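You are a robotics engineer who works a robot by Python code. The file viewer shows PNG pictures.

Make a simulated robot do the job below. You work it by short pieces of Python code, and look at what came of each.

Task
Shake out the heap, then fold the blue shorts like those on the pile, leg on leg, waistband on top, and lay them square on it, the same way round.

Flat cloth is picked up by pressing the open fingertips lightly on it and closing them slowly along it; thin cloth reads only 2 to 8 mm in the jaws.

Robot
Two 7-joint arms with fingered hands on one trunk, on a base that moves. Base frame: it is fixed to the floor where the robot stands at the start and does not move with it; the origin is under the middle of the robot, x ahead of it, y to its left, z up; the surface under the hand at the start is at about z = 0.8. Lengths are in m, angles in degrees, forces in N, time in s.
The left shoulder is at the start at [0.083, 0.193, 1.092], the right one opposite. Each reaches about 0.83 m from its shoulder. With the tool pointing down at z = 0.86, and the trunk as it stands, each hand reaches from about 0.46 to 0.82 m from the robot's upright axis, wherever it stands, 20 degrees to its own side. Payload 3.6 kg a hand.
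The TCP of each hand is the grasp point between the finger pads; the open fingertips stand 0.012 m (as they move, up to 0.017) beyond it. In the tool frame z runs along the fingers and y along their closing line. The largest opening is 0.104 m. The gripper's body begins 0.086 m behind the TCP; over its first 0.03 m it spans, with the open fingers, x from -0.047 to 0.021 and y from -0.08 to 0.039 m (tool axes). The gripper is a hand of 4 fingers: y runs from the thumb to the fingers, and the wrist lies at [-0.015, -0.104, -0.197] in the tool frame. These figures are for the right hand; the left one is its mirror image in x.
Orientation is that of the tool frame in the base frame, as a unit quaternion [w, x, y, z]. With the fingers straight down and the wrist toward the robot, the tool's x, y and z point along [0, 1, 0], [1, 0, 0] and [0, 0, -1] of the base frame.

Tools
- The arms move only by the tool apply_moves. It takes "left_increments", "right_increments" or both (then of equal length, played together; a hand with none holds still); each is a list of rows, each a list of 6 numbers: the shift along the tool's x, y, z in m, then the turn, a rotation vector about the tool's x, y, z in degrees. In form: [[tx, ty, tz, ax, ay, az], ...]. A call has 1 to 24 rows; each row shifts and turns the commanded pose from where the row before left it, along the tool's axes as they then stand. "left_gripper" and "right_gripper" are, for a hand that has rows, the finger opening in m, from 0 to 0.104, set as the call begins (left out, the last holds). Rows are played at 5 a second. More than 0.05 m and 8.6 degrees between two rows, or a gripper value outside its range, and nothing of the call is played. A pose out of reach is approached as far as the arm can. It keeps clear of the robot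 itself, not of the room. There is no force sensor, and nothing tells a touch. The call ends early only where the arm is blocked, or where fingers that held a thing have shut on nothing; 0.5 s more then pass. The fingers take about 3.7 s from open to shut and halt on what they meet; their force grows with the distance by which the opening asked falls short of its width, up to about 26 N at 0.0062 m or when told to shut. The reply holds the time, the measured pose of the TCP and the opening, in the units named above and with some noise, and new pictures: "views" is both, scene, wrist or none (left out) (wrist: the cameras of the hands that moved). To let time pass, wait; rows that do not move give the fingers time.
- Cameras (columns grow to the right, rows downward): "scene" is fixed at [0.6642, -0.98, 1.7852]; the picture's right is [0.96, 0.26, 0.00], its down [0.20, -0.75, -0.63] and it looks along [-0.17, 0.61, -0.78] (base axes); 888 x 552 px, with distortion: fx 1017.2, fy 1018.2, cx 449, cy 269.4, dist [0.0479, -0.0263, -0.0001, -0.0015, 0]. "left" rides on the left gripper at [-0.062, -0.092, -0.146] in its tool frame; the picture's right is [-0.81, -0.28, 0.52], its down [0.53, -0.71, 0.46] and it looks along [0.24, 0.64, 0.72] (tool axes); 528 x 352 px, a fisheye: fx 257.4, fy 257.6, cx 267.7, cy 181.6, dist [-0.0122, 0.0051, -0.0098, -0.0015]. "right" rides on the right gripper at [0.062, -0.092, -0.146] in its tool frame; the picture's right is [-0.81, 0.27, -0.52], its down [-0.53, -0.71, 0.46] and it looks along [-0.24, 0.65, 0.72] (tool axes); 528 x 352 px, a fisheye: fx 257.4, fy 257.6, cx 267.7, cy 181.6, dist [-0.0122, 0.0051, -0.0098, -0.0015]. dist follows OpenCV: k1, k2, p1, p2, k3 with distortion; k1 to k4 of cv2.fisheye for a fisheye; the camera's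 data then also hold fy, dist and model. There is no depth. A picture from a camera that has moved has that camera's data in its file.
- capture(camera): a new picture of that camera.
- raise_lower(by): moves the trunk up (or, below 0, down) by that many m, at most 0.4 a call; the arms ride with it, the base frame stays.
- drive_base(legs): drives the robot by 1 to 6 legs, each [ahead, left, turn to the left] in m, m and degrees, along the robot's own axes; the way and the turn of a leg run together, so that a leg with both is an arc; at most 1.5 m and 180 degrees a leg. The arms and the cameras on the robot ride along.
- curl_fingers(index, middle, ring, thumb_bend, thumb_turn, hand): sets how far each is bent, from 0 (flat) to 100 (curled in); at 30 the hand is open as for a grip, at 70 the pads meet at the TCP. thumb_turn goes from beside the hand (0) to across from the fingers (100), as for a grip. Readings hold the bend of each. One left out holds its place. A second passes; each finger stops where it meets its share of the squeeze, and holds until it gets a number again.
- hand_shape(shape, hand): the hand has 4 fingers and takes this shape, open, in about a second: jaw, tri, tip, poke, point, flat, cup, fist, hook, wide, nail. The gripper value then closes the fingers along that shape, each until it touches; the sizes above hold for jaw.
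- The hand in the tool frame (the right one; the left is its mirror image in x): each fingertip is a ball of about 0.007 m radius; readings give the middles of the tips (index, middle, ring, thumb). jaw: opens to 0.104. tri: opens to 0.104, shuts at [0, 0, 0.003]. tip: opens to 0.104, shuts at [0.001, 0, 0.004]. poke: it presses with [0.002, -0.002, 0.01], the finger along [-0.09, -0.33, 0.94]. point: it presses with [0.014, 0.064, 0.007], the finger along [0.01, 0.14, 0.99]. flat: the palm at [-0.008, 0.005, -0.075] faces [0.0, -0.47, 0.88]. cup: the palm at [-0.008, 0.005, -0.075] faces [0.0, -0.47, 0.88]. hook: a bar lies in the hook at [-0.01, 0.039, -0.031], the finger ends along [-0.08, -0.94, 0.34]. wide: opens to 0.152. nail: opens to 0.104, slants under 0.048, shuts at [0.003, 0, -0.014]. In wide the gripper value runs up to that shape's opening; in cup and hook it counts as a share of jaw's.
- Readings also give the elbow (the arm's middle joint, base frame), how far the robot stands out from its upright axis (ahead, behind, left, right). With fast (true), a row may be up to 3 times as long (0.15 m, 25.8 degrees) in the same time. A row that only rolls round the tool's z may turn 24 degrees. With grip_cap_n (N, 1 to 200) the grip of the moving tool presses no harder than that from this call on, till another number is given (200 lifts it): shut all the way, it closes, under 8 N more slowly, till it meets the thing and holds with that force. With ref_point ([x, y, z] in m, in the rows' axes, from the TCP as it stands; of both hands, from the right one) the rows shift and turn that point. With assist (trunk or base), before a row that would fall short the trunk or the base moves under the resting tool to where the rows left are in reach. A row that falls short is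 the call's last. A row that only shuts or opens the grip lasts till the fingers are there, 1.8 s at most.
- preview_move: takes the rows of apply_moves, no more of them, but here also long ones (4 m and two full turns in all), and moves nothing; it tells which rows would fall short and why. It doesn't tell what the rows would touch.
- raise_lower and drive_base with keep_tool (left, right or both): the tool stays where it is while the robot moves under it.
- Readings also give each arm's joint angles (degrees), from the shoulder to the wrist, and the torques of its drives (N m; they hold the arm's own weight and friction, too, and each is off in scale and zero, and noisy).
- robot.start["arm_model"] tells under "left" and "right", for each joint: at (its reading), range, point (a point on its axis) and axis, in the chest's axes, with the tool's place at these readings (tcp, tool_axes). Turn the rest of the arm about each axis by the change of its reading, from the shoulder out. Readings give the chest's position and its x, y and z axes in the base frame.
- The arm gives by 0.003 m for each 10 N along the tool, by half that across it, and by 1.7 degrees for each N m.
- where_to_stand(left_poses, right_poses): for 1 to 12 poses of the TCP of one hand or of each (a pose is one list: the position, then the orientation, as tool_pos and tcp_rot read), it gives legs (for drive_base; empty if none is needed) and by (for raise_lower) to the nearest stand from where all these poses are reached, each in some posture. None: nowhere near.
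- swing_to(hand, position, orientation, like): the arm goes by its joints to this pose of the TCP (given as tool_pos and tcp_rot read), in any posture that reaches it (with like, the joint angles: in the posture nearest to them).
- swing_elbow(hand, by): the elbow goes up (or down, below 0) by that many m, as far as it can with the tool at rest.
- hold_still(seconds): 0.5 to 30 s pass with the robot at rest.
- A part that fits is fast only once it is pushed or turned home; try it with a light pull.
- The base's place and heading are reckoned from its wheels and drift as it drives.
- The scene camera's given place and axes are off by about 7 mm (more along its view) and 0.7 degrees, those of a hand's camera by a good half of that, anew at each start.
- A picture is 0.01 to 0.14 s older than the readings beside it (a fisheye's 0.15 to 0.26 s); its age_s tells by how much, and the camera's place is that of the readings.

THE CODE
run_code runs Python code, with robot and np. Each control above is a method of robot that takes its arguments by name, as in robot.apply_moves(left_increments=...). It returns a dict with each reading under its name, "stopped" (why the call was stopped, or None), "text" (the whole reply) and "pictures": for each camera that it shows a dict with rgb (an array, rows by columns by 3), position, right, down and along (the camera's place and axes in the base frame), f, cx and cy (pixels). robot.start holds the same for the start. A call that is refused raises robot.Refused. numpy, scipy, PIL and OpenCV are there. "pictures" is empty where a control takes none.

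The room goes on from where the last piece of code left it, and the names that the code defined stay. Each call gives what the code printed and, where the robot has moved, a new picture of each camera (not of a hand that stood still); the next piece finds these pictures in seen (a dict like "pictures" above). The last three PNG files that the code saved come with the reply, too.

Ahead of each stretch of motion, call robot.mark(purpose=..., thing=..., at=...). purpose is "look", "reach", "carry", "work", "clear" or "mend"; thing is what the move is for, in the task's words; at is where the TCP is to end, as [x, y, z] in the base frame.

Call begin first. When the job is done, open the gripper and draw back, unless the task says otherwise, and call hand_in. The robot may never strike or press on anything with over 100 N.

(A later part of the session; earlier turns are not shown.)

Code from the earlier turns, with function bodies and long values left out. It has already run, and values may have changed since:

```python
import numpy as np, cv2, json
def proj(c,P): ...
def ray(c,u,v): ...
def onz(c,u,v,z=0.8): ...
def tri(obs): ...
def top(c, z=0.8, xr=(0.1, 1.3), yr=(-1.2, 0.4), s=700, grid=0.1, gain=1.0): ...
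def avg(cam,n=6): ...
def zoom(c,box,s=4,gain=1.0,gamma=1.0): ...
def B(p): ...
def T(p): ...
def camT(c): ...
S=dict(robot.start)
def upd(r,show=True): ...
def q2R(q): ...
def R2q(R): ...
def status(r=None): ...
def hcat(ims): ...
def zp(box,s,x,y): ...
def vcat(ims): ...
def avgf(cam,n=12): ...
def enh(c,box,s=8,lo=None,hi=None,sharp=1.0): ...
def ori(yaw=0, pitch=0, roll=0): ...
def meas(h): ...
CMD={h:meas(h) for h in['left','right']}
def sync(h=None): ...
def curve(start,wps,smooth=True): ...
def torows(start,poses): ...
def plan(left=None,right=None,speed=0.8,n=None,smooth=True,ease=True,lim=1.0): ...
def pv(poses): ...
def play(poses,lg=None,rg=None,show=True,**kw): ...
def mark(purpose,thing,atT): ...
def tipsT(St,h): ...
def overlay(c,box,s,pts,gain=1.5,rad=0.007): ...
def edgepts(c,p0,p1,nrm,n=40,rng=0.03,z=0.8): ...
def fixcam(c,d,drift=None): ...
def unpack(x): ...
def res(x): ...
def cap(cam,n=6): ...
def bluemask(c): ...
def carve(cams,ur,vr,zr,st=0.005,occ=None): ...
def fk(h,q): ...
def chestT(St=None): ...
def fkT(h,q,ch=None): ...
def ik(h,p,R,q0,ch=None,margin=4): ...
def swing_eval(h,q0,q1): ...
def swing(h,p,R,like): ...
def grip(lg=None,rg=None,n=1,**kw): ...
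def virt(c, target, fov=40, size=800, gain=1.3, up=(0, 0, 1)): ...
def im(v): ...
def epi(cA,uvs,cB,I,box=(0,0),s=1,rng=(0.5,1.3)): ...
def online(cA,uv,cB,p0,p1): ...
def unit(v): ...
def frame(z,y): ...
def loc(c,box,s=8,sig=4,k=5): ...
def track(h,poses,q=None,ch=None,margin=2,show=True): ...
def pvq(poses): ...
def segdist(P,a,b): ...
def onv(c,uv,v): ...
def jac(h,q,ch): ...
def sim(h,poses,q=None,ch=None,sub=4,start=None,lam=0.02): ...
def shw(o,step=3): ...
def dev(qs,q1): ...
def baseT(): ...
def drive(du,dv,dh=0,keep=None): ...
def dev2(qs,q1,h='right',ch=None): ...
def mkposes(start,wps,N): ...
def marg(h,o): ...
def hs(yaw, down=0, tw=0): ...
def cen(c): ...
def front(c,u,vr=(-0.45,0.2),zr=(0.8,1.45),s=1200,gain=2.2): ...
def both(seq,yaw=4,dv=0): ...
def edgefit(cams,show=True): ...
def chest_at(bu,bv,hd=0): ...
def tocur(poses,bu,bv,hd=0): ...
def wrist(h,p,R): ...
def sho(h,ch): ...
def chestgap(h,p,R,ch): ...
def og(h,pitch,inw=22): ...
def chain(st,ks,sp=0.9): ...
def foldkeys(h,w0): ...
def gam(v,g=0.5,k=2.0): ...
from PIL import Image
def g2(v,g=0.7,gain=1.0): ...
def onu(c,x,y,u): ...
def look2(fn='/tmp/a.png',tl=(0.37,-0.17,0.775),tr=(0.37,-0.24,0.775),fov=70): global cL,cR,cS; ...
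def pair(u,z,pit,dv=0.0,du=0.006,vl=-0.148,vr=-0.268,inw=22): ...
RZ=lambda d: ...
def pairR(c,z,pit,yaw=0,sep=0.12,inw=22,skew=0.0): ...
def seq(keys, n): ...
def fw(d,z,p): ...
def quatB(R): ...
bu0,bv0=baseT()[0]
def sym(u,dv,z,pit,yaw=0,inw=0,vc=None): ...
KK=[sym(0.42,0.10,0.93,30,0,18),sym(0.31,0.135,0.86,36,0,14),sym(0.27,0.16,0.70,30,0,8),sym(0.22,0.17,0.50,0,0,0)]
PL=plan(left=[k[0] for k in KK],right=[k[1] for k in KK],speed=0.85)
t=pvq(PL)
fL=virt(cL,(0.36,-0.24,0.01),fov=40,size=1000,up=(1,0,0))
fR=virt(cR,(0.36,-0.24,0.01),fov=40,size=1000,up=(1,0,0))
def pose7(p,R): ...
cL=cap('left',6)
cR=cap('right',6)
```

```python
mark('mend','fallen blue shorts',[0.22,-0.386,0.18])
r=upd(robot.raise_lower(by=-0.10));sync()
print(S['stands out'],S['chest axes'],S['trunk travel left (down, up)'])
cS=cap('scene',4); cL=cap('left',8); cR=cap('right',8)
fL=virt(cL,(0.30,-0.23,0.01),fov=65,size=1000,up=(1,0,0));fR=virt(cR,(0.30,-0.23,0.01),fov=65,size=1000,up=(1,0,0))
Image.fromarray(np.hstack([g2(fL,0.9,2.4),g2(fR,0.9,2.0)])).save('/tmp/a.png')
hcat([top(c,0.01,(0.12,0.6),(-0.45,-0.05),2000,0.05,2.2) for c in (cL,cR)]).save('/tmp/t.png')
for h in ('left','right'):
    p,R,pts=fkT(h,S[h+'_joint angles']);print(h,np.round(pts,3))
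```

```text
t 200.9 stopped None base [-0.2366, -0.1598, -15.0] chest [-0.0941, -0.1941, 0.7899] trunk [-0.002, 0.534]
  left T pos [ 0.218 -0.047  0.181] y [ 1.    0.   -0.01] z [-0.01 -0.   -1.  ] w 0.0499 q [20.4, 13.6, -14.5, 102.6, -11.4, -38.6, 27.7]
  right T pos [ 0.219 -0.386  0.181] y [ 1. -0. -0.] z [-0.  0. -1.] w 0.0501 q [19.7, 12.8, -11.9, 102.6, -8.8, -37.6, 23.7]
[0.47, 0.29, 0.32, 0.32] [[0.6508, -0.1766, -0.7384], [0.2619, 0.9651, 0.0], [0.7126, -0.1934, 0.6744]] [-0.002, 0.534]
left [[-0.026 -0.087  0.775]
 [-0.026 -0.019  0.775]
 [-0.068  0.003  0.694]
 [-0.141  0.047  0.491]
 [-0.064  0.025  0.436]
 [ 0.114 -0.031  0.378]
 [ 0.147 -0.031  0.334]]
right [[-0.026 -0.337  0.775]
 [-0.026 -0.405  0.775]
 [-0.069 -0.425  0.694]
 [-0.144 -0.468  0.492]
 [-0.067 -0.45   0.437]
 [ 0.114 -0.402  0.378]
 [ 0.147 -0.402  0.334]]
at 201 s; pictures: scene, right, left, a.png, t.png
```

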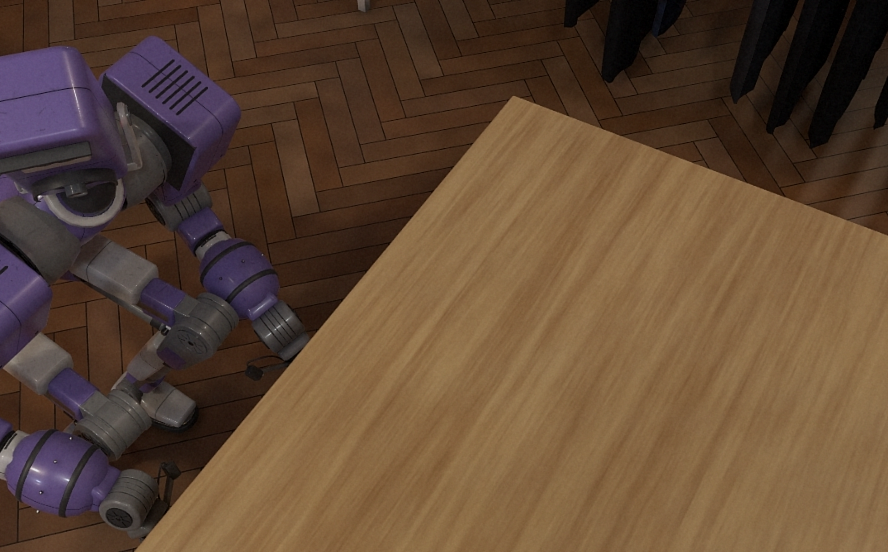

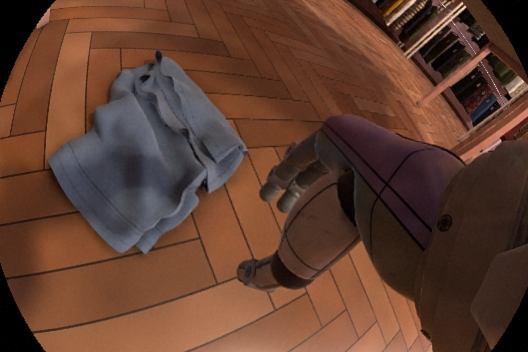

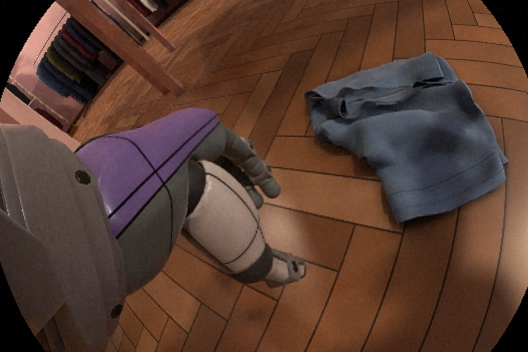

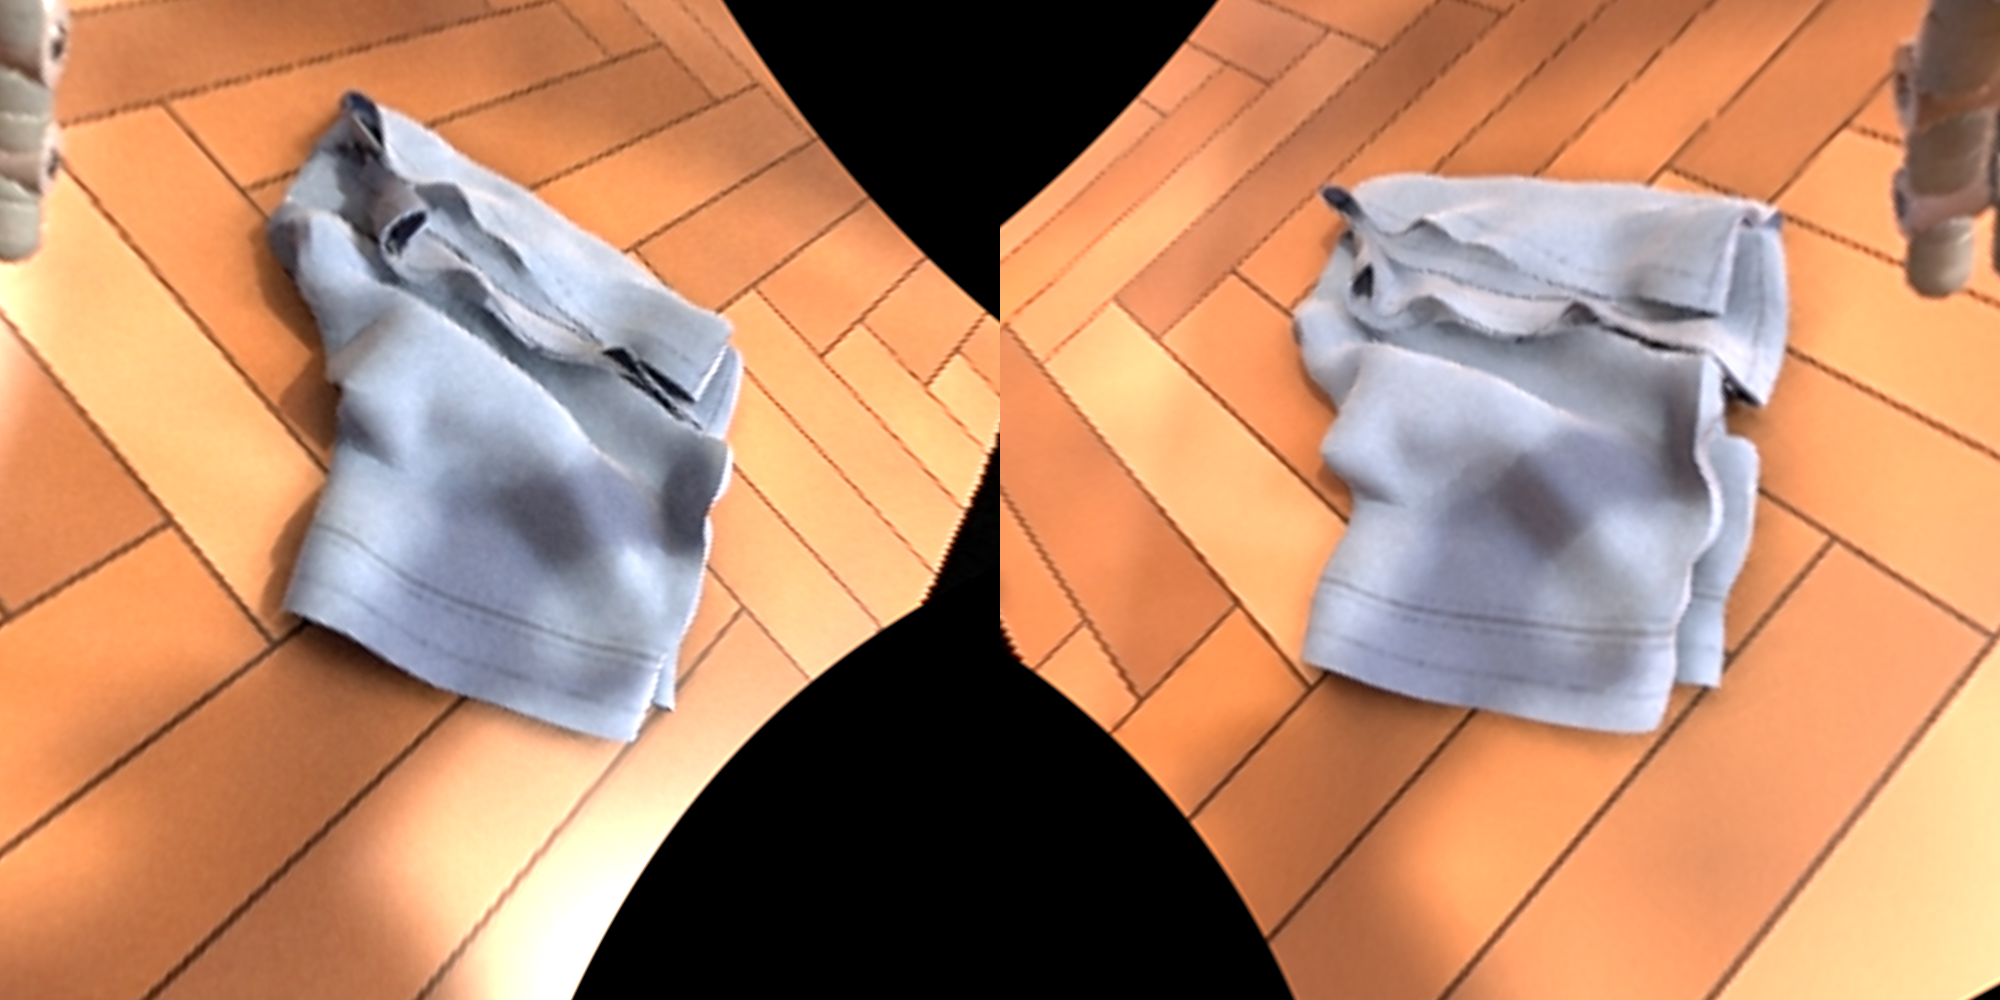

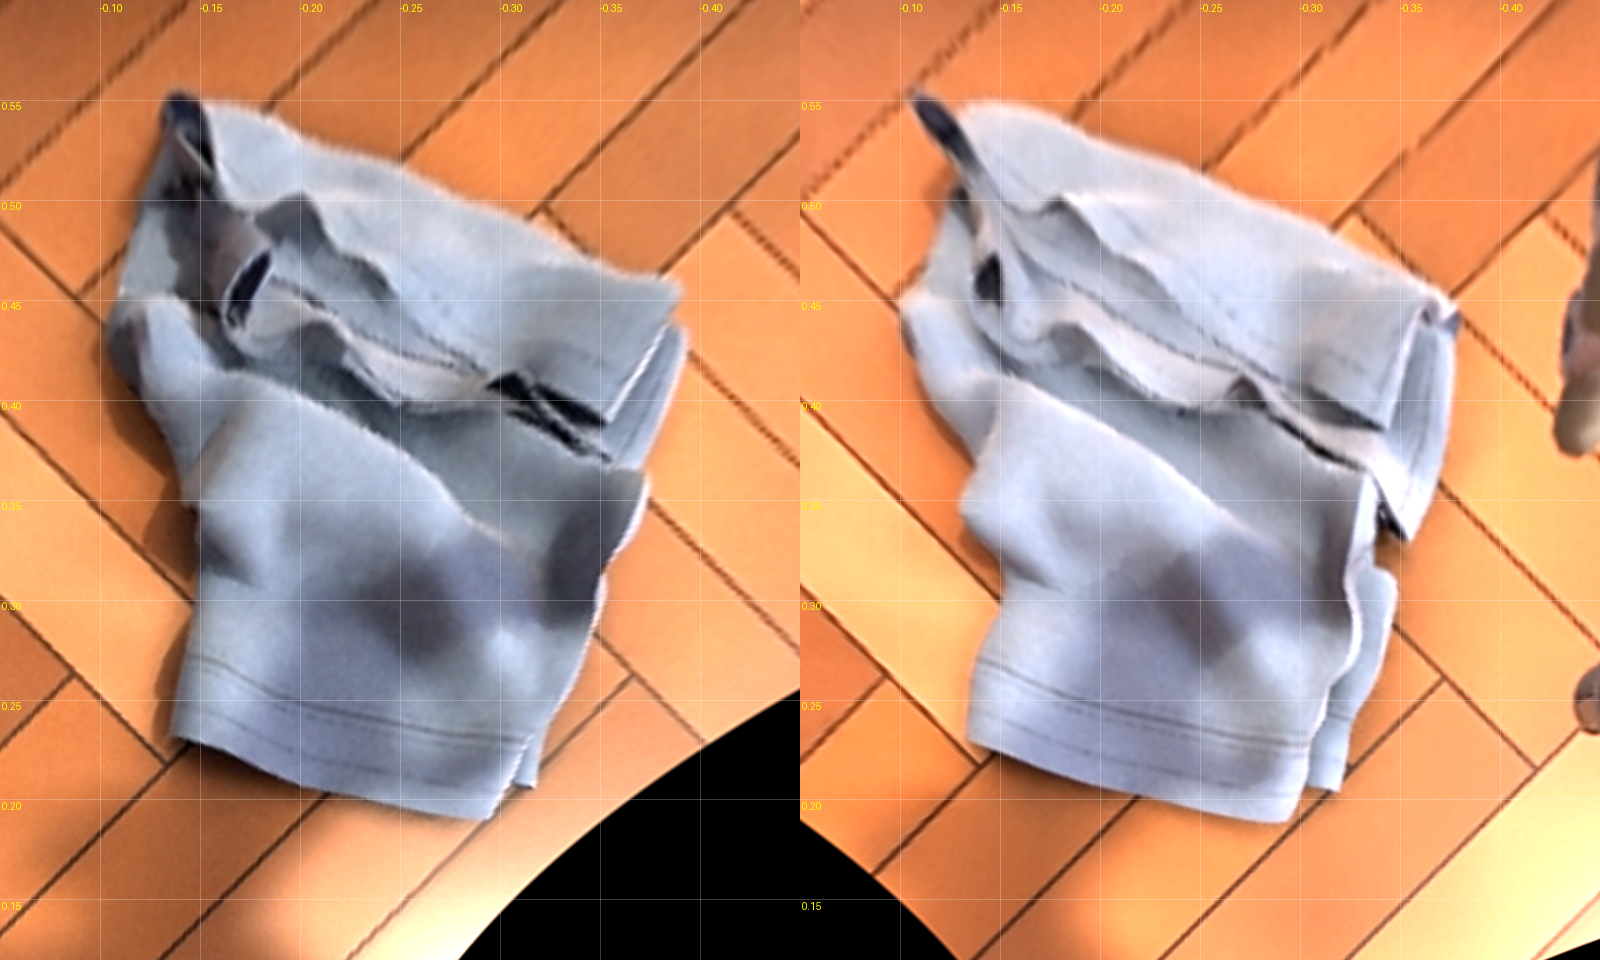

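```python
for nm,a,b in(('left corner',(286,608),(305,662)),('upper right',(636,742),(660,728)),('lower right',(675,711),(721,686)),('seam left',(325,525),(322,580)),('seam right',(662,662),(678,635))):
    print(nm,tri([(fL,*a),(fR,*b)]))
def og2(h,yaw,pit,inw): return RZ(yaw)@og(h,pit,inw)
for db in (0,0.04,0.08,0.12):
    for pit,inw,yi in ((4,10,0),(4,10,10),(0,10,10),(4,16,0)):
        pl=(np.array([0.238,-0.178,0.014]),og2('left',-13-yi,pit,inw));pr=(np.array([0.214,-0.283,0.014]),og2('right',-13+yi,pit,inw))
        res=[]
        P2={}
        for h,p in(('left',pl),('right',pr)):
            pp=tocur([(p[0]+[0,0,0.07],p[1]),p],bu0+db,bv0,baseT()[1])
            P2[h]=mkposes(CMD[h],pp,10)
            o=sim(h,P2[h],lam=0.01,sub=3);res.append((o[-1][0][3].round(),round(o[-1][1],1)))
        print(db,pit,inw,yi,res,pvq(P2)[:260])
```

```text
left corner (array([ 0.2306, -0.1359,  0.0118]), [array([-0.7,  4.6]), array([-0.2, -4. ])])
upper right (array([ 0.1899, -0.2953,  0.011 ]), [array([-0. ,  0.4]), array([-0. , -0.4])])
lower right (array([ 0.2058, -0.3201,  0.0072]), [array([-0. ,  1.3]), array([-0.2, -1.5])])
seam left (array([ 0.2655, -0.1462,  0.0224]), [array([-0.5,  2.9]), array([-0.3, -2.6])])
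seam right (array([ 0.2242, -0.3065,  0.0205]), [array([-0.1,  2.1]), array([-0.3, -2.5])])
0 4 10 0 [(np.float64(9.0), np.float64(2.4)), (np.float64(27.0), np.float64(0.1))] left hand would fall short: row 10 (row 10: the arm is stretched; short by 0.005 m and 0.0 degrees; no clear posture reaches the last pose from here; with assist the robot looks for a place from which the rows are in reach) | right hand would fall short: row 9
0 4 10 10 [(np.float64(17.0), np.float64(5.0)), (np.float64(30.0), np.float64(0.1))] left hand would fall short: row 10 (row 10: joint 7 at its end (1 is at the shoulder); short by 0.009 m and 0.0 degrees; no clear posture reaches the last pose from here; with assist the robot looks for a place from which the rows are in reach)
0 0 10 10 [(np.float64(13.0), np.float64(1.3)), (np.float64(35.0), np.float64(0.0))] every row is in reach
0 4 16 0 [(np.float64(4.0), np.float64(8.3)), (np.float64(24.0), np.float64(0.1))] left hand would fall short: row 10 (row 10: joint 7 at its end (1 is at the shoulder); short by 0.016 m and 0.0 degrees; no clear posture reaches the last pose from here; with assist the robot looks for a place from which the rows are in reach) | right hand wo
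0.04 4 10 0 [(np.float64(29.0), np.float64(0.1)), (np.float64(34.0), np.float64(0.0))] right hand would fall short: row 3, 4, 5, 6 (row 3: the arm would meet the robot's body; short by 0.007 m and 1.0 degrees; no clear posture reaches the last pose from here; with assist the robot looks for a place from which the rows are in reach)
0.04 4 10 10 [(np.float64(28.0), np.float64(0.1)), (np.float64(37.0), np.float64(0.0))] right hand would fall short: row 4 (row 4: the arm would meet the robot's body; short by 0.017 m and 1.0 degrees; no clear posture reaches the last pose from here; with assist the robot looks for a place from which the rows are in reach)
0.04 0 10 10 [(np.float64(32.0), np.float64(0.0)), (np.float64(41.0), np.float64(0.0))] every row is in reach
0.04 4 16 0 [(np.float64(22.0), np.float64(0.2)), (np.float64(32.0), np.float64(0.0))] left hand would fall short: row 10 (row 10: joint 7 at its end (1 is at the shoulder); short by 0.006 m and 0.0 degrees; no clear posture reaches the last pose from here; with assist the robot looks for a place from which the rows are in reach) | right hand wo
0.08 4 10 0 [(np.float64(36.0), np.float64(0.0)), (np.float64(38.0), np.float64(0.0))] left hand would fall short: row 3, 4, 5, 6 (row 3: the arm would meet the robot's body; short by 0.021 m and 2.0 degrees; no clear posture reaches the last pose from here; with assist the robot looks for a place from which the rows are in reach) | right hand w
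0.08 4 10 10 [(np.float64(36.0), np.float64(0.0)), (np.float64(40.0), np.float64(0.0))] left hand would fall short: row 3, 4, 5 (row 3: the arm would meet the robot's body; short by 0.008 m and 1.0 degrees; no clear posture reaches the last pose from here; with assist the robot looks for a place from which the rows are in reach) | right hand woul
0.08 0 10 10 [(np.float64(40.0), np.float64(0.0)), (np.float64(45.0), np.float64(0.0))] left hand would fall short: row 4 (row 4: the arm would meet the robot's body; short by 0.028 m and 4.0 degrees; no clear posture reaches the last pose from here; with assist the robot looks for a place from which the rows are in reach) | right hand would fall
0.08 4 16 0 [(np.float64(32.0), np.float64(0.0)), (np.float64(35.0), np.float64(0.0))] left hand would fall short: row 3, 4, 5, 10 (row 3: the arm would meet the robot's body; short by 0.011 m and 1.0 degrees; no clear posture reaches the last pose from here; with assist the robot looks for a place from which the rows are in reach) | right hand 
0.12 4 10 0 [(np.float64(39.0), np.float64(0.0)), (np.float64(38.0), np.float64(0.0))] left hand would fall short: row 2, 3, 4, 5, 6 (row 2: the arm would meet the robot's body; short by 0.009 m and 1.0 degrees; no clear posture reaches the last pose from here; with assist the robot looks for a place from which the rows are in reach) | right han
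0.12 4 10 10 [(np.float64(40.0), np.float64(0.0)), (np.float64(41.0), np.float64(0.0))] left hand would fall short: row 3, 4, 5 (row 3: the arm would meet the robot's body; short by 0.036 m and 4.0 degrees; no clear posture reaches the last pose from here; with assist the robot looks for a place from which the rows are in reach) | right hand woul
0.12 0 10 10 [(np.float64(44.0), np.float64(0.0)), (np.float64(46.0), np.float64(0.0))] left hand would fall short: row 3, 4, 5 (row 3: the arm would meet the robot's body; short by 0.037 m and 4.0 degrees; no clear posture reaches the last pose from here; with assist the robot looks for a place from which the rows are in reach) | right hand woul
0.12 4 16 0 [(np.float64(36.0), np.float64(0.0)), (np.float64(36.0), np.float64(0.0))] left hand would fall short: row 3, 4, 5 (row 3: the arm would meet the robot's body; short by 0.036 m and 3.0 degrees; no clear posture reaches the last pose from here; with assist the robot looks for a place from which the rows are in reach) | right hand woul
at 201 s; pictures: scene
```

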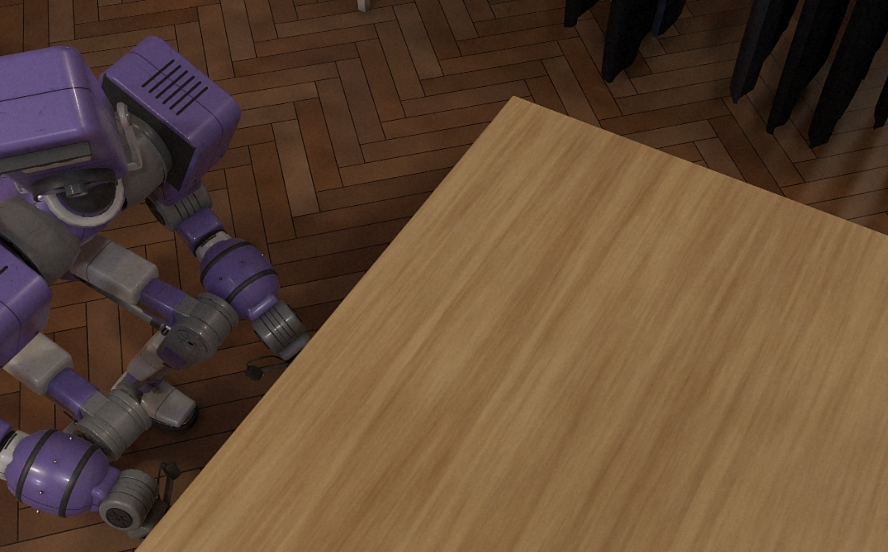

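```python
hd0=baseT()[1]
def floorposes(pit=4,inw=10,yi=10,z=0.0135):
    RL=og2('left',-13-yi,pit,inw);RR=og2('right',-13+yi,pit,inw)
    dl=RZ(-13-yi)@np.array([1,0,0.]);dr=RZ(-13+yi)@np.array([1,0,0.])
    pl=np.array([0.238,-0.171,z]);pr=np.array([0.217,-0.280,z])
    return {'left':[(pl+[0.004,0.02,0.075],RL),(pl+[0,0,0.025],RL),(pl,RL),(pl+dl*0.01,RL)],'right':[(pr+[0.012,-0.02,0.075],RR),(pr+[0,0,0.025],RR),(pr,RR),(pr+dr*0.015,RR)]}
for du,dv,dh in ((0.02,0,0),(0.03,0,0),(0.03,0.015,0),(0.025,0.03,-5),(0.03,0.05,-8),(0.035,0.07,-12),(0.025,0.07,-12)):
    F=floorposes();P2={};res=[]
    for h in F:
        pp=tocur(F[h],bu0+du,bv0+dv,hd0+dh)
        P2[h]=mkposes(CMD[h],pp[:3],10)+[pp[3],(pp[3][0]-[0,0,0.004],pp[3][1])]
        o=sim(h,P2[h],lam=0.01,sub=3);res.append((float(o[-2][0][3].round()),round(float(o[-1][1]),1)))
    print(du,dv,dh,res,pvq(P2)[:300])
```

```text
0.02 0 0 [(11.0, 6.2), (29.0, 0.0)] left hand would fall short: row 10 (row 10: the arm would meet the robot's body; short by 0.006 m and 0.0 degrees; no clear posture reaches the last pose from here; with assist the robot looks for a place from which the rows are in reach) | right hand would fall short: row 10 (row 10: the arm would 
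0.03 0 0 [(19.0, 2.5), (32.0, 0.0)] left hand would fall short: row 11, 12 (row 11: joint 7 at its end (1 is at the shoulder); short by 0.007 m and 0.0 degrees; no clear posture reaches the last pose from here; with assist the robot looks for a place from which the rows are in reach) | right hand would fall short: row 10 (row 10: the 
0.03 0.015 0 [(13.0, 5.0), (33.0, 0.0)] left hand would fall short: row 11, 12 (row 11: joint 7 at its end (1 is at the shoulder); short by 0.008 m and 0.0 degrees; no clear posture reaches the last pose from here; with assist the robot looks for a place from which the rows are in reach)
0.025 0.03 -5 [(21.0, 1.5), (29.0, 0.0)] left hand would fall short: row 12 (row 12: joint 7 at its end (1 is at the shoulder); short by 0.004 m and 0.0 degrees; no clear posture reaches the last pose from here; with assist the robot looks for a place from which the rows are in reach)
0.03 0.05 -8 [(25.0, 0.2), (29.0, 0.0)] every row is in reach
0.035 0.07 -12 [(28.0, 0.0), (27.0, 0.1)] every row is in reach
0.025 0.07 -12 [(25.0, 0.2), (23.0, 0.8)] left hand would fall short: row 12 (row 12: the arm would meet the robot's body; short by 0.004 m and 0.0 degrees; no clear posture reaches the last pose from here; with assist the robot looks for a place from which the rows are in reach) | right hand would fall short: row 12 (row 12: the arm would
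at 201 s; pictures: scene
```

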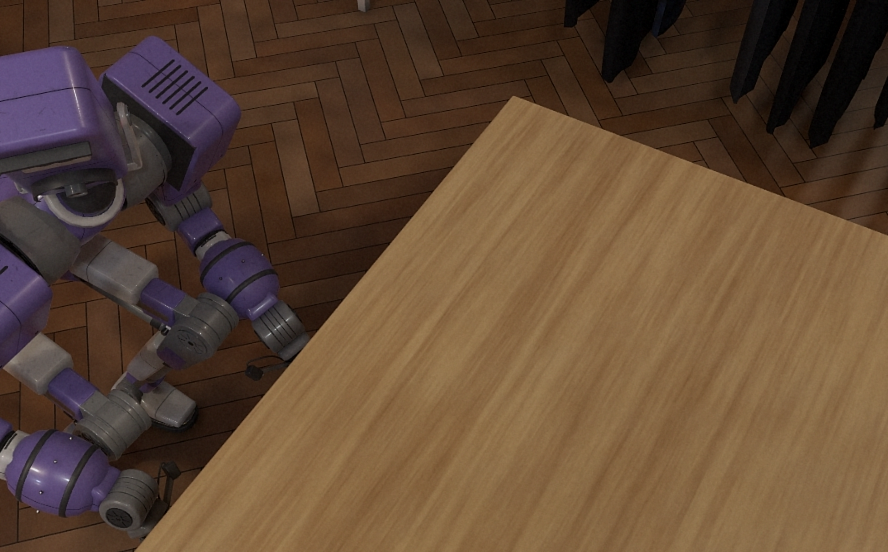

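```python
def testst(du,dv,dh):
    F=floorposes();P2={};res=[]
    for h in F:
        pp=tocur(F[h],bu0+du,bv0+dv,hd0+dh)
        P2[h]=mkposes(CMD[h],pp[:3],10)+[pp[3],(pp[3][0]-[0,0,0.003],pp[3][1])]+[(pp[3][0]+[0.01*i,0,0.03*i],pp[3][1]) for i in range(1,6)]
    return pvq(P2)[:170]
for c in ((0.035,0.06,-10),(0.045,0.06,-10),(0.055,0.06,-10),(0.04,0.05,-10),(0.04,0.07,-10),(0.045,0.07,-12),(0.04,0.06,-11),(0.04,0.06,-9)):
    print(c,testst(*c))
```

```text
(0.035, 0.06, -10) every row is in reach
(0.045, 0.06, -10) every row is in reach
(0.055, 0.06, -10) every row is in reach
(0.04, 0.05, -10) every row is in reach
(0.04, 0.07, -10) every row is in reach
(0.045, 0.07, -12) every row is in reach
(0.04, 0.06, -11) every row is in reach
(0.04, 0.06, -9) every row is in reach
at 201 s; pictures: scene
```

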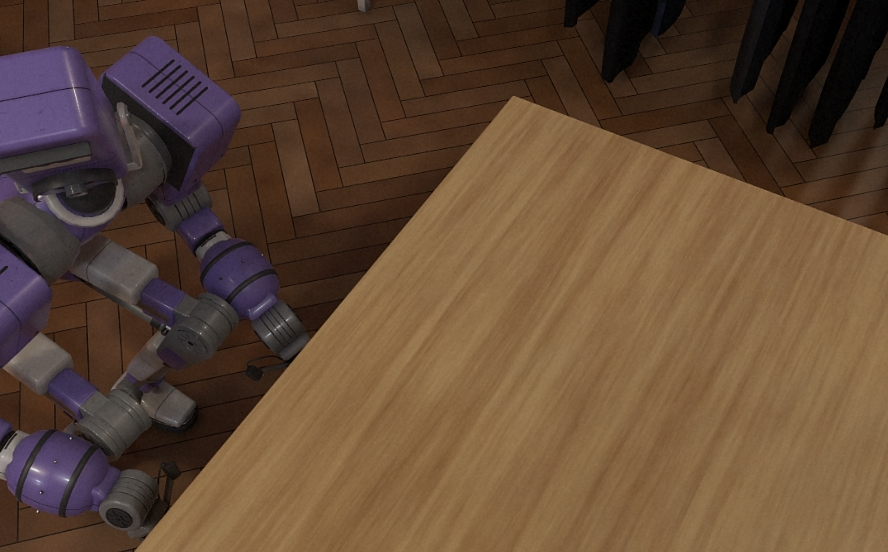

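```python
mark('mend','fallen blue shorts: waistband',[0.238,-0.171,0.04])
drive(0.045,0.06,-10)
F=floorposes()
PL=plan(left=F['left'][:2],right=F['right'][:2],speed=0.6)
t=pvq(PL);print(t,len(PL['left']))
if 'every row' in t:
    play(PL,lg=0.048,rg=0.058)
    print(tipsT(S,'left'));print(tipsT(S,'right'))
    cS=cap('scene',2); cL=cap('left',8); cR=cap('right',8)
    fL=virt(cL,(0.23,-0.23,0.01),fov=75,size=1000);fR=virt(cR,(0.23,-0.22,0.01),fov=75,size=1000)
    Image.fromarray(np.hstack([g2(fL,0.8,2.2),g2(fR,0.8,2.0)])).save('/tmp/a.png')
    hcat([top(c,0.008,(0.15,0.35),(-0.36,-0.1),3500,0.02,2.2) for c in (cL,cR)]).save('/tmp/t.png')
```

```text
t 202.3 stopped None base [-0.1807, -0.1092, -25.5] chest [-0.0451, -0.1737, 0.79] trunk [-0.003, 0.534]
  left T pos [ 0.285 -0.062  0.181] y [ 0.98 -0.17 -0.  ] z [-0.01 -0.   -1.  ] w 0.0499 q [20.5, 13.6, -14.5, 102.5, -11.4, -38.6, 27.6]
  right T pos [ 0.226 -0.397  0.181] y [ 0.98 -0.18  0.  ] z [ 0.  0. -1.] w 0.0501 q [19.8, 12.8, -11.9, 102.6, -8.8, -37.6, 23.7]
base T (array([-0.1457, -0.1528]), np.float64(-10.3))
every row is in reach 8
t 207.2 stopped None base [-0.1805, -0.109, -25.5] chest [-0.045, -0.1736, 0.7901] trunk [-0.003, 0.534]
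  left T pos [ 0.237 -0.172  0.039] y [ 0.92 -0.39  0.07] z [-0.   -0.19 -0.98] w 0.0486 q [49.8, 15.2, -66.7, 50.2, -75.8, -20.9, 128.8]
  right T pos [ 0.217 -0.28   0.038] y [ 1.   -0.05  0.07] z [ 0.08  0.17 -0.98] w 0.0566 q [50.7, 16.2, -71.2, 50.9, -69.6, -26.9, 131.1]
  err left [-0.6 -0.6  0.6] mm 0.0 deg
  err right [0.4 0.3 0. ] mm 0.2 deg
[[ 0.2634 -0.1899  0.0385]
 [ 0.2709 -0.1745  0.0361]
 [ 0.2778 -0.1596  0.0373]
 [ 0.2078 -0.1595  0.0337]]
[[ 0.254  -0.275   0.0378]
 [ 0.253  -0.2919  0.0353]
 [ 0.2527 -0.309   0.0363]
 [ 0.1808 -0.2778  0.0326]]
at 207 s; pictures: scene, right, left, a.png, t.png
```

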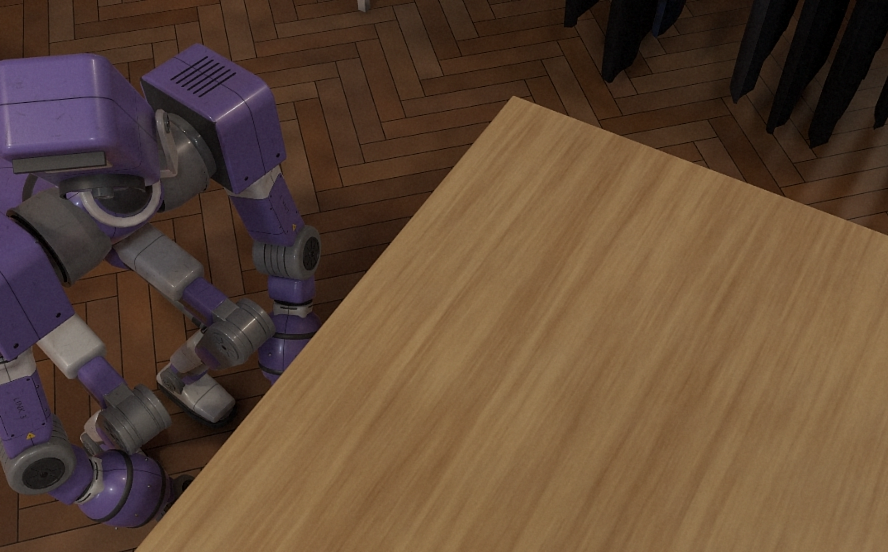

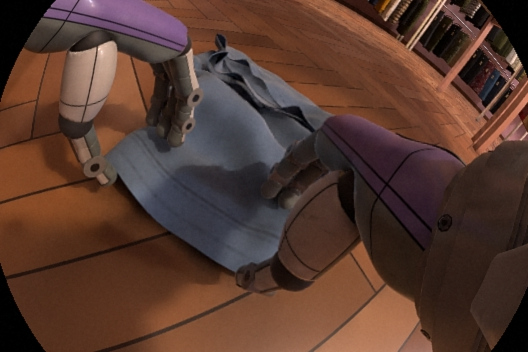

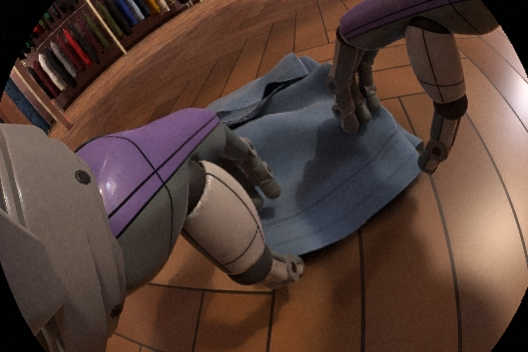

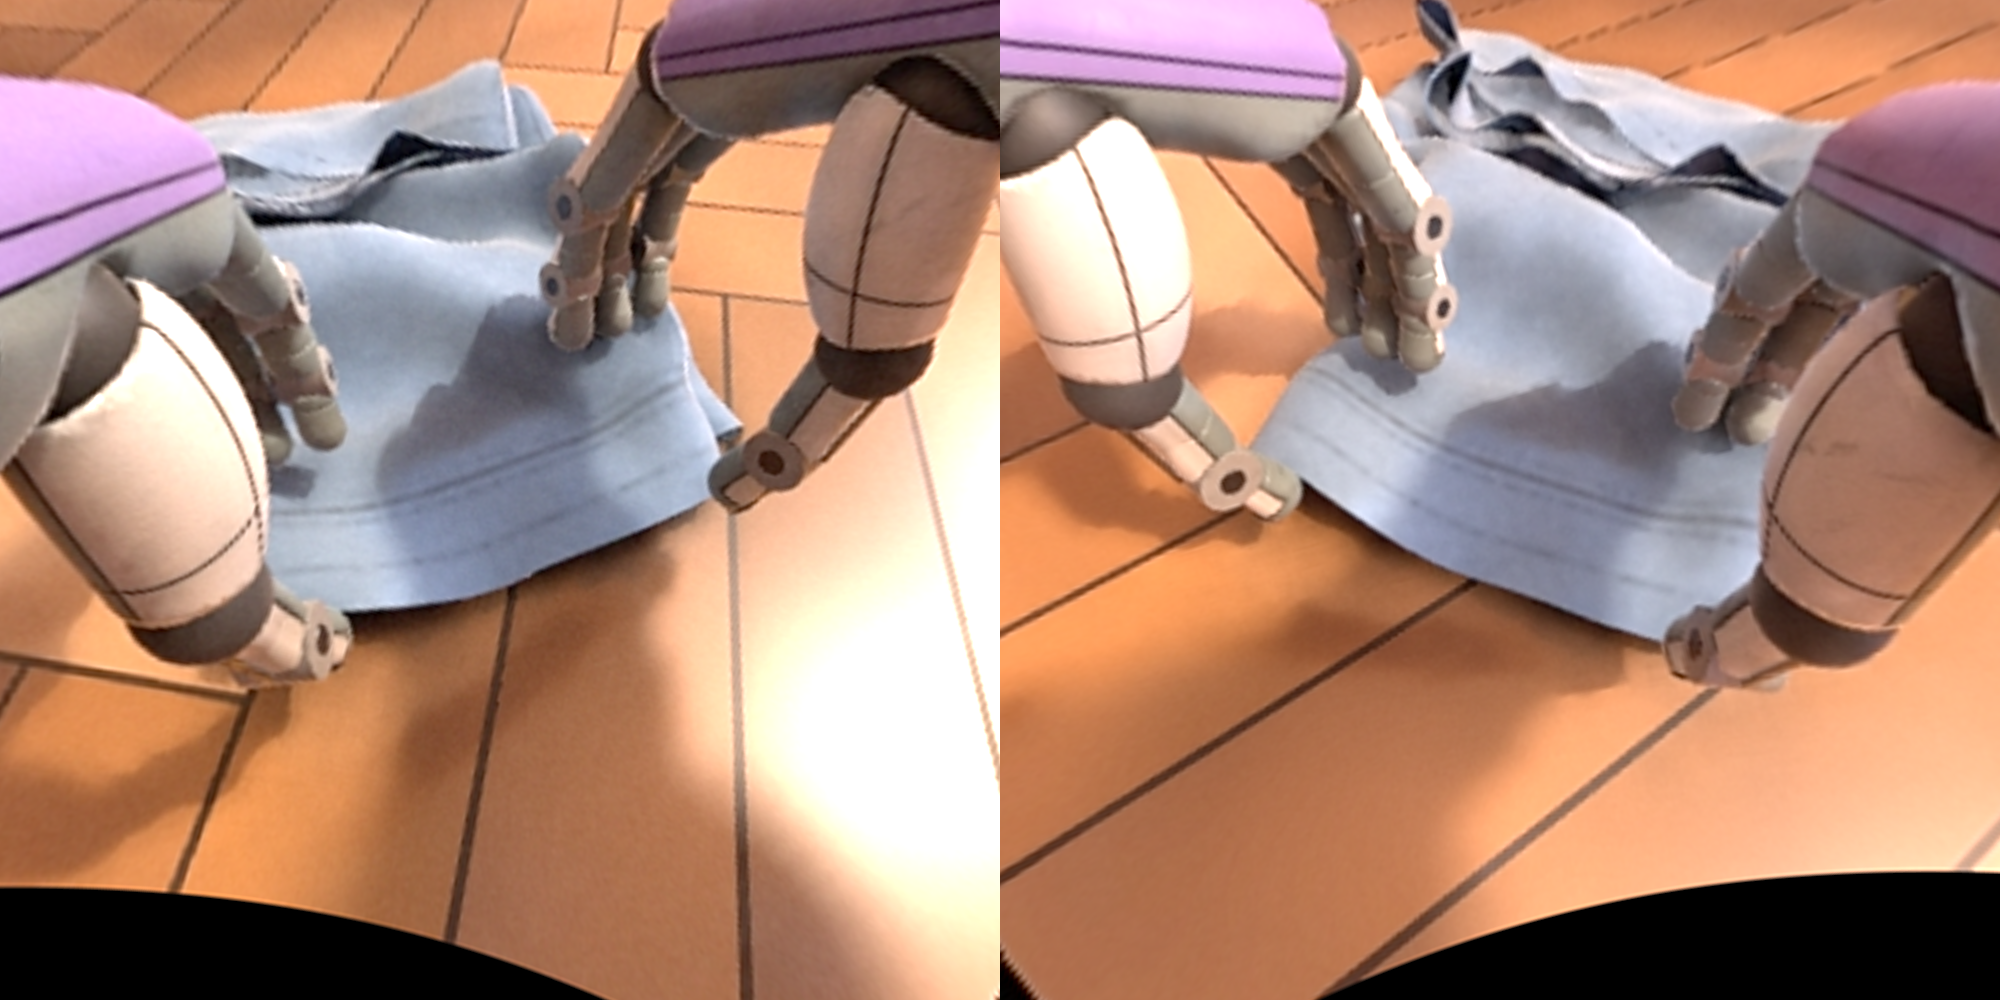

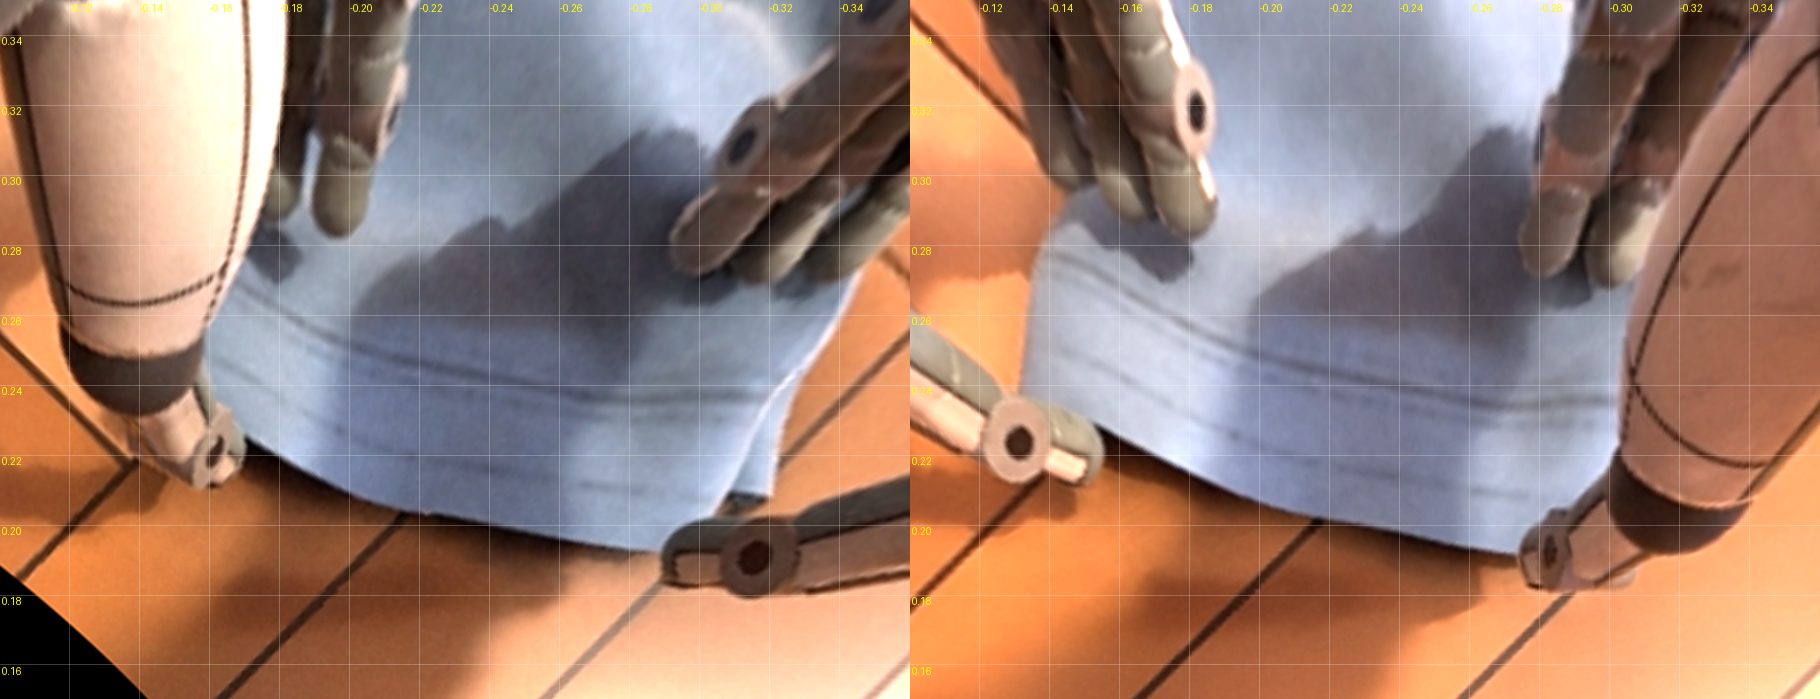

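```python
F=floorposes()
PL={h:seq([(0,CMD[h]),(2,(F[h][2][0]+[0,0,0.006],F[h][2][1])),(4,F[h][2])],4) for h in F}
t=pvq(PL);print(t)
if 'every row' in t:
    mark('mend','fallen blue shorts: pinch the waistband',[0.238,-0.171,0.0135])
    r=play(PL);print(S['left_joint torques'],S['right_joint torques']);print(tipsT(S,'left'));print(tipsT(S,'right'))
    if not r['stopped']:
        PL={h:seq([(0,CMD[h]),(8,F[h][3]),(11,F[h][3])],11) for h in F}
        play(PL,lg=0.0,rg=0.0)
    print(tipsT(S,'left'));print(tipsT(S,'right'))
    cL=cap('left',8); cR=cap('right',8)
    fL=virt(cL,(0.23,-0.24,0.015),fov=65,size=1000);fR=virt(cR,(0.23,-0.21,0.015),fov=65,size=1000)
    Image.fromarray(np.hstack([g2(fL,0.8,2.2),g2(fR,0.8,2.0)])).save('/tmp/a.png')
```

```text
every row is in reach
t 209.1 stopped None base [-0.1805, -0.109, -25.5] chest [-0.0453, -0.1735, 0.7903] trunk [-0.003, 0.534]
  left T pos [ 0.239 -0.171  0.015] y [ 0.92 -0.39  0.08] z [ 0.   -0.19 -0.98] w 0.0485 q [55.9, 8.7, -79.3, 32.8, -89.2, -24.7, 155.1]
  right T pos [ 0.218 -0.28   0.015] y [ 1.   -0.06  0.08] z [ 0.08  0.17 -0.98] w 0.0568 q [57.8, 9.8, -89.5, 34.5, -72.9, -31.1, 153.3]
  err left [ 1.4 -0.4  2. ] mm 0.4 deg
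  err right [ 1.  -0.1  1.7] mm 0.4 deg
[3.47, -0.33, 0.16, 1.14, -0.01, -0.3, 0.02] [1.83, -1.16, 0.88, 1.25, 0.08, 0.02, 0.0]
[[ 0.2655 -0.1897  0.0151]
 [ 0.2717 -0.174   0.0131]
 [ 0.2788 -0.1591  0.0131]
 [ 0.2099 -0.1594  0.0099]]
[[ 0.2545 -0.2755  0.0147]
 [ 0.2535 -0.2924  0.0122]
 [ 0.2531 -0.3095  0.0132]
 [ 0.1814 -0.278   0.0091]]
t 211.8 stopped None base [-0.1805, -0.109, -25.5] chest [-0.0457, -0.1732, 0.7903] trunk [-0.003, 0.534]
  left T pos [ 0.249 -0.176  0.016] y [ 0.92 -0.39  0.08] z [ 0.01 -0.19 -0.98] w 0.0 q [57.3, 7.2, -80.3, 29.9, -90.5, -24.4, 157.8]
  right T pos [ 0.236 -0.28   0.017] y [ 1.   -0.05  0.08] z [ 0.09  0.16 -0.98] w 0.0022 q [59.4, 8.2, -89.5, 31.7, -73.8, -29.5, 154.6]
  err left [ 2.  -0.7  2.2] mm 0.6 deg
  err right [3.8 0.9 3.2] mm 0.6 deg
[[ 0.2538 -0.1862  0.0114]
 [ 0.2709 -0.1737  0.0118]
 [ 0.2769 -0.1582  0.0134]
 [ 0.2422 -0.1728  0.0098]]
[[ 0.2408 -0.273   0.0139]
 [ 0.2486 -0.2911  0.0126]
 [ 0.2441 -0.3078  0.0119]
 [ 0.2256 -0.2786  0.0114]]
at 212 s; pictures: scene, right, left, a.png
```

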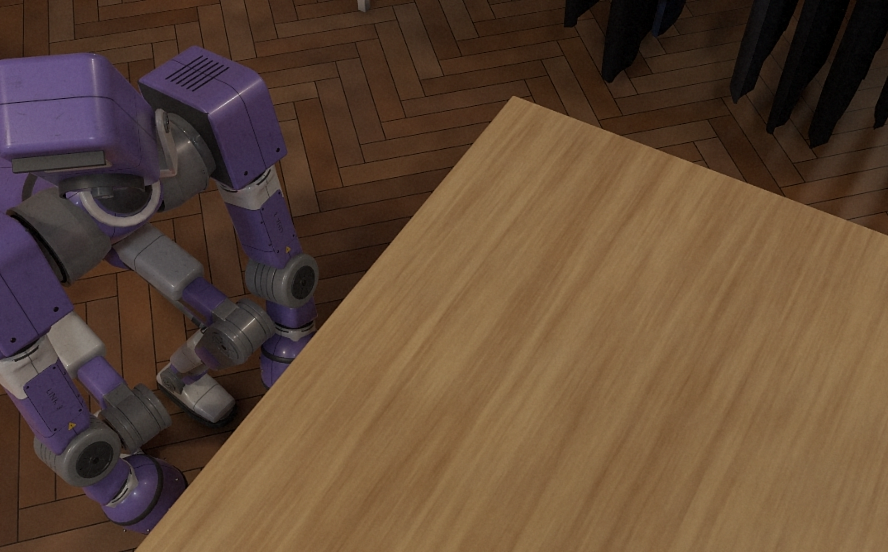

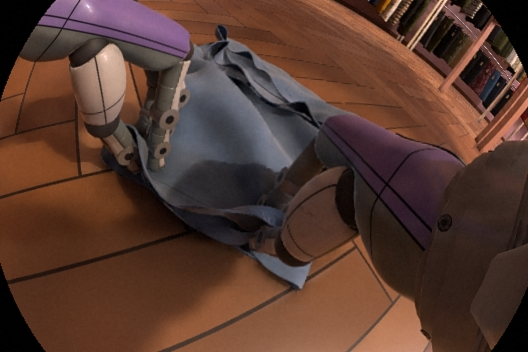

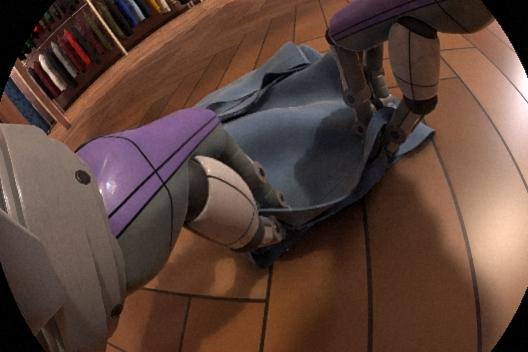

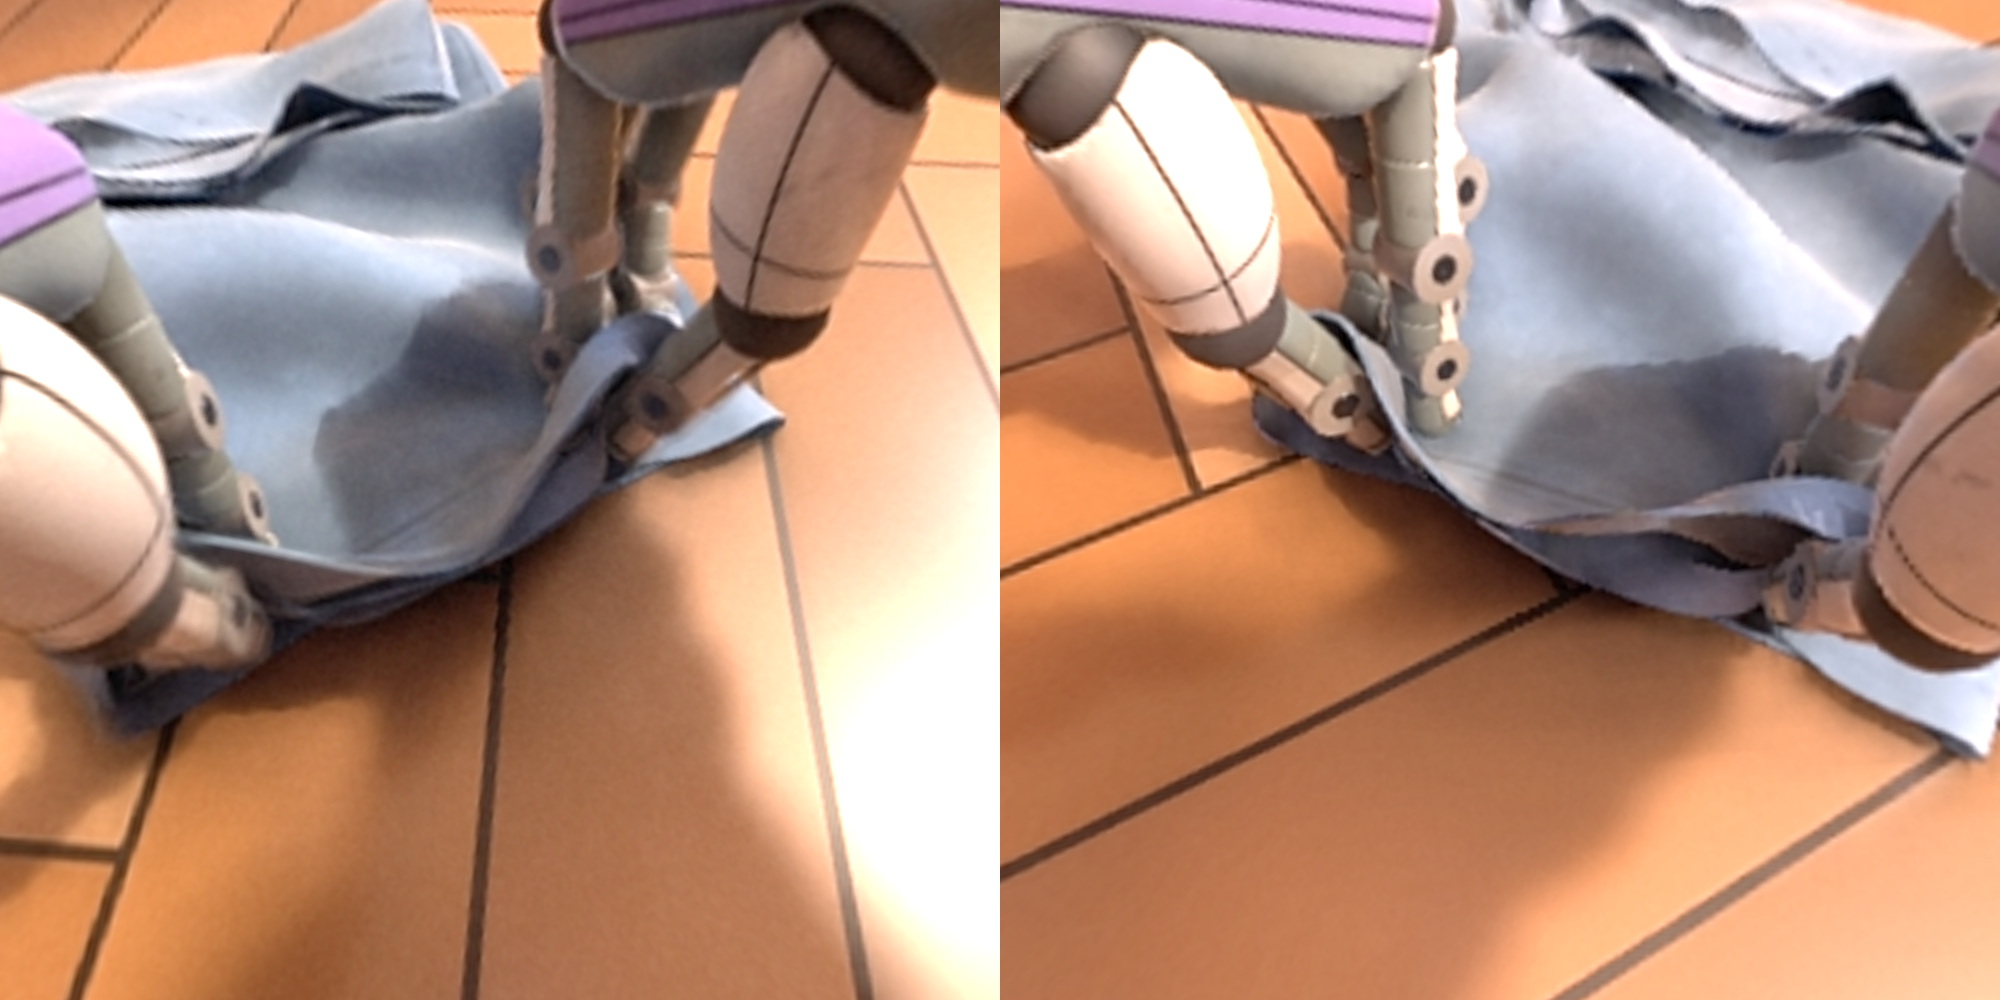

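```python
cL=cap('left',10); cR=cap('right',10)
hcat([top(c,0.003,(0.17,0.30),(-0.35,-0.11),4000,0.02,3.2) for c in (cL,cR)]).save('/tmp/t.png')
a=virt(cL,(0.225,-0.28,0.012),fov=26,size=800);b=virt(cR,(0.235,-0.17,0.012),fov=26,size=800)
a2=virt(cL,(0.235,-0.18,0.012),fov=36,size=800);b2=virt(cR,(0.225,-0.275,0.012),fov=36,size=800)
Image.fromarray(np.vstack([np.hstack([g2(a,0.65,2.6),g2(b,0.65,2.4)]),np.hstack([g2(b2,0.65,2.4),g2(a2,0.65,2.6)])])).save('/tmp/a.png')
print(S['left_bend'],S['right_bend'])
```

```text
[65.0, 61.0, 62.0, 70.0, 100.0] [70.0, 66.0, 69.0, 69.0, 100.0]
at 212 s; pictures: t.png, a.png
```

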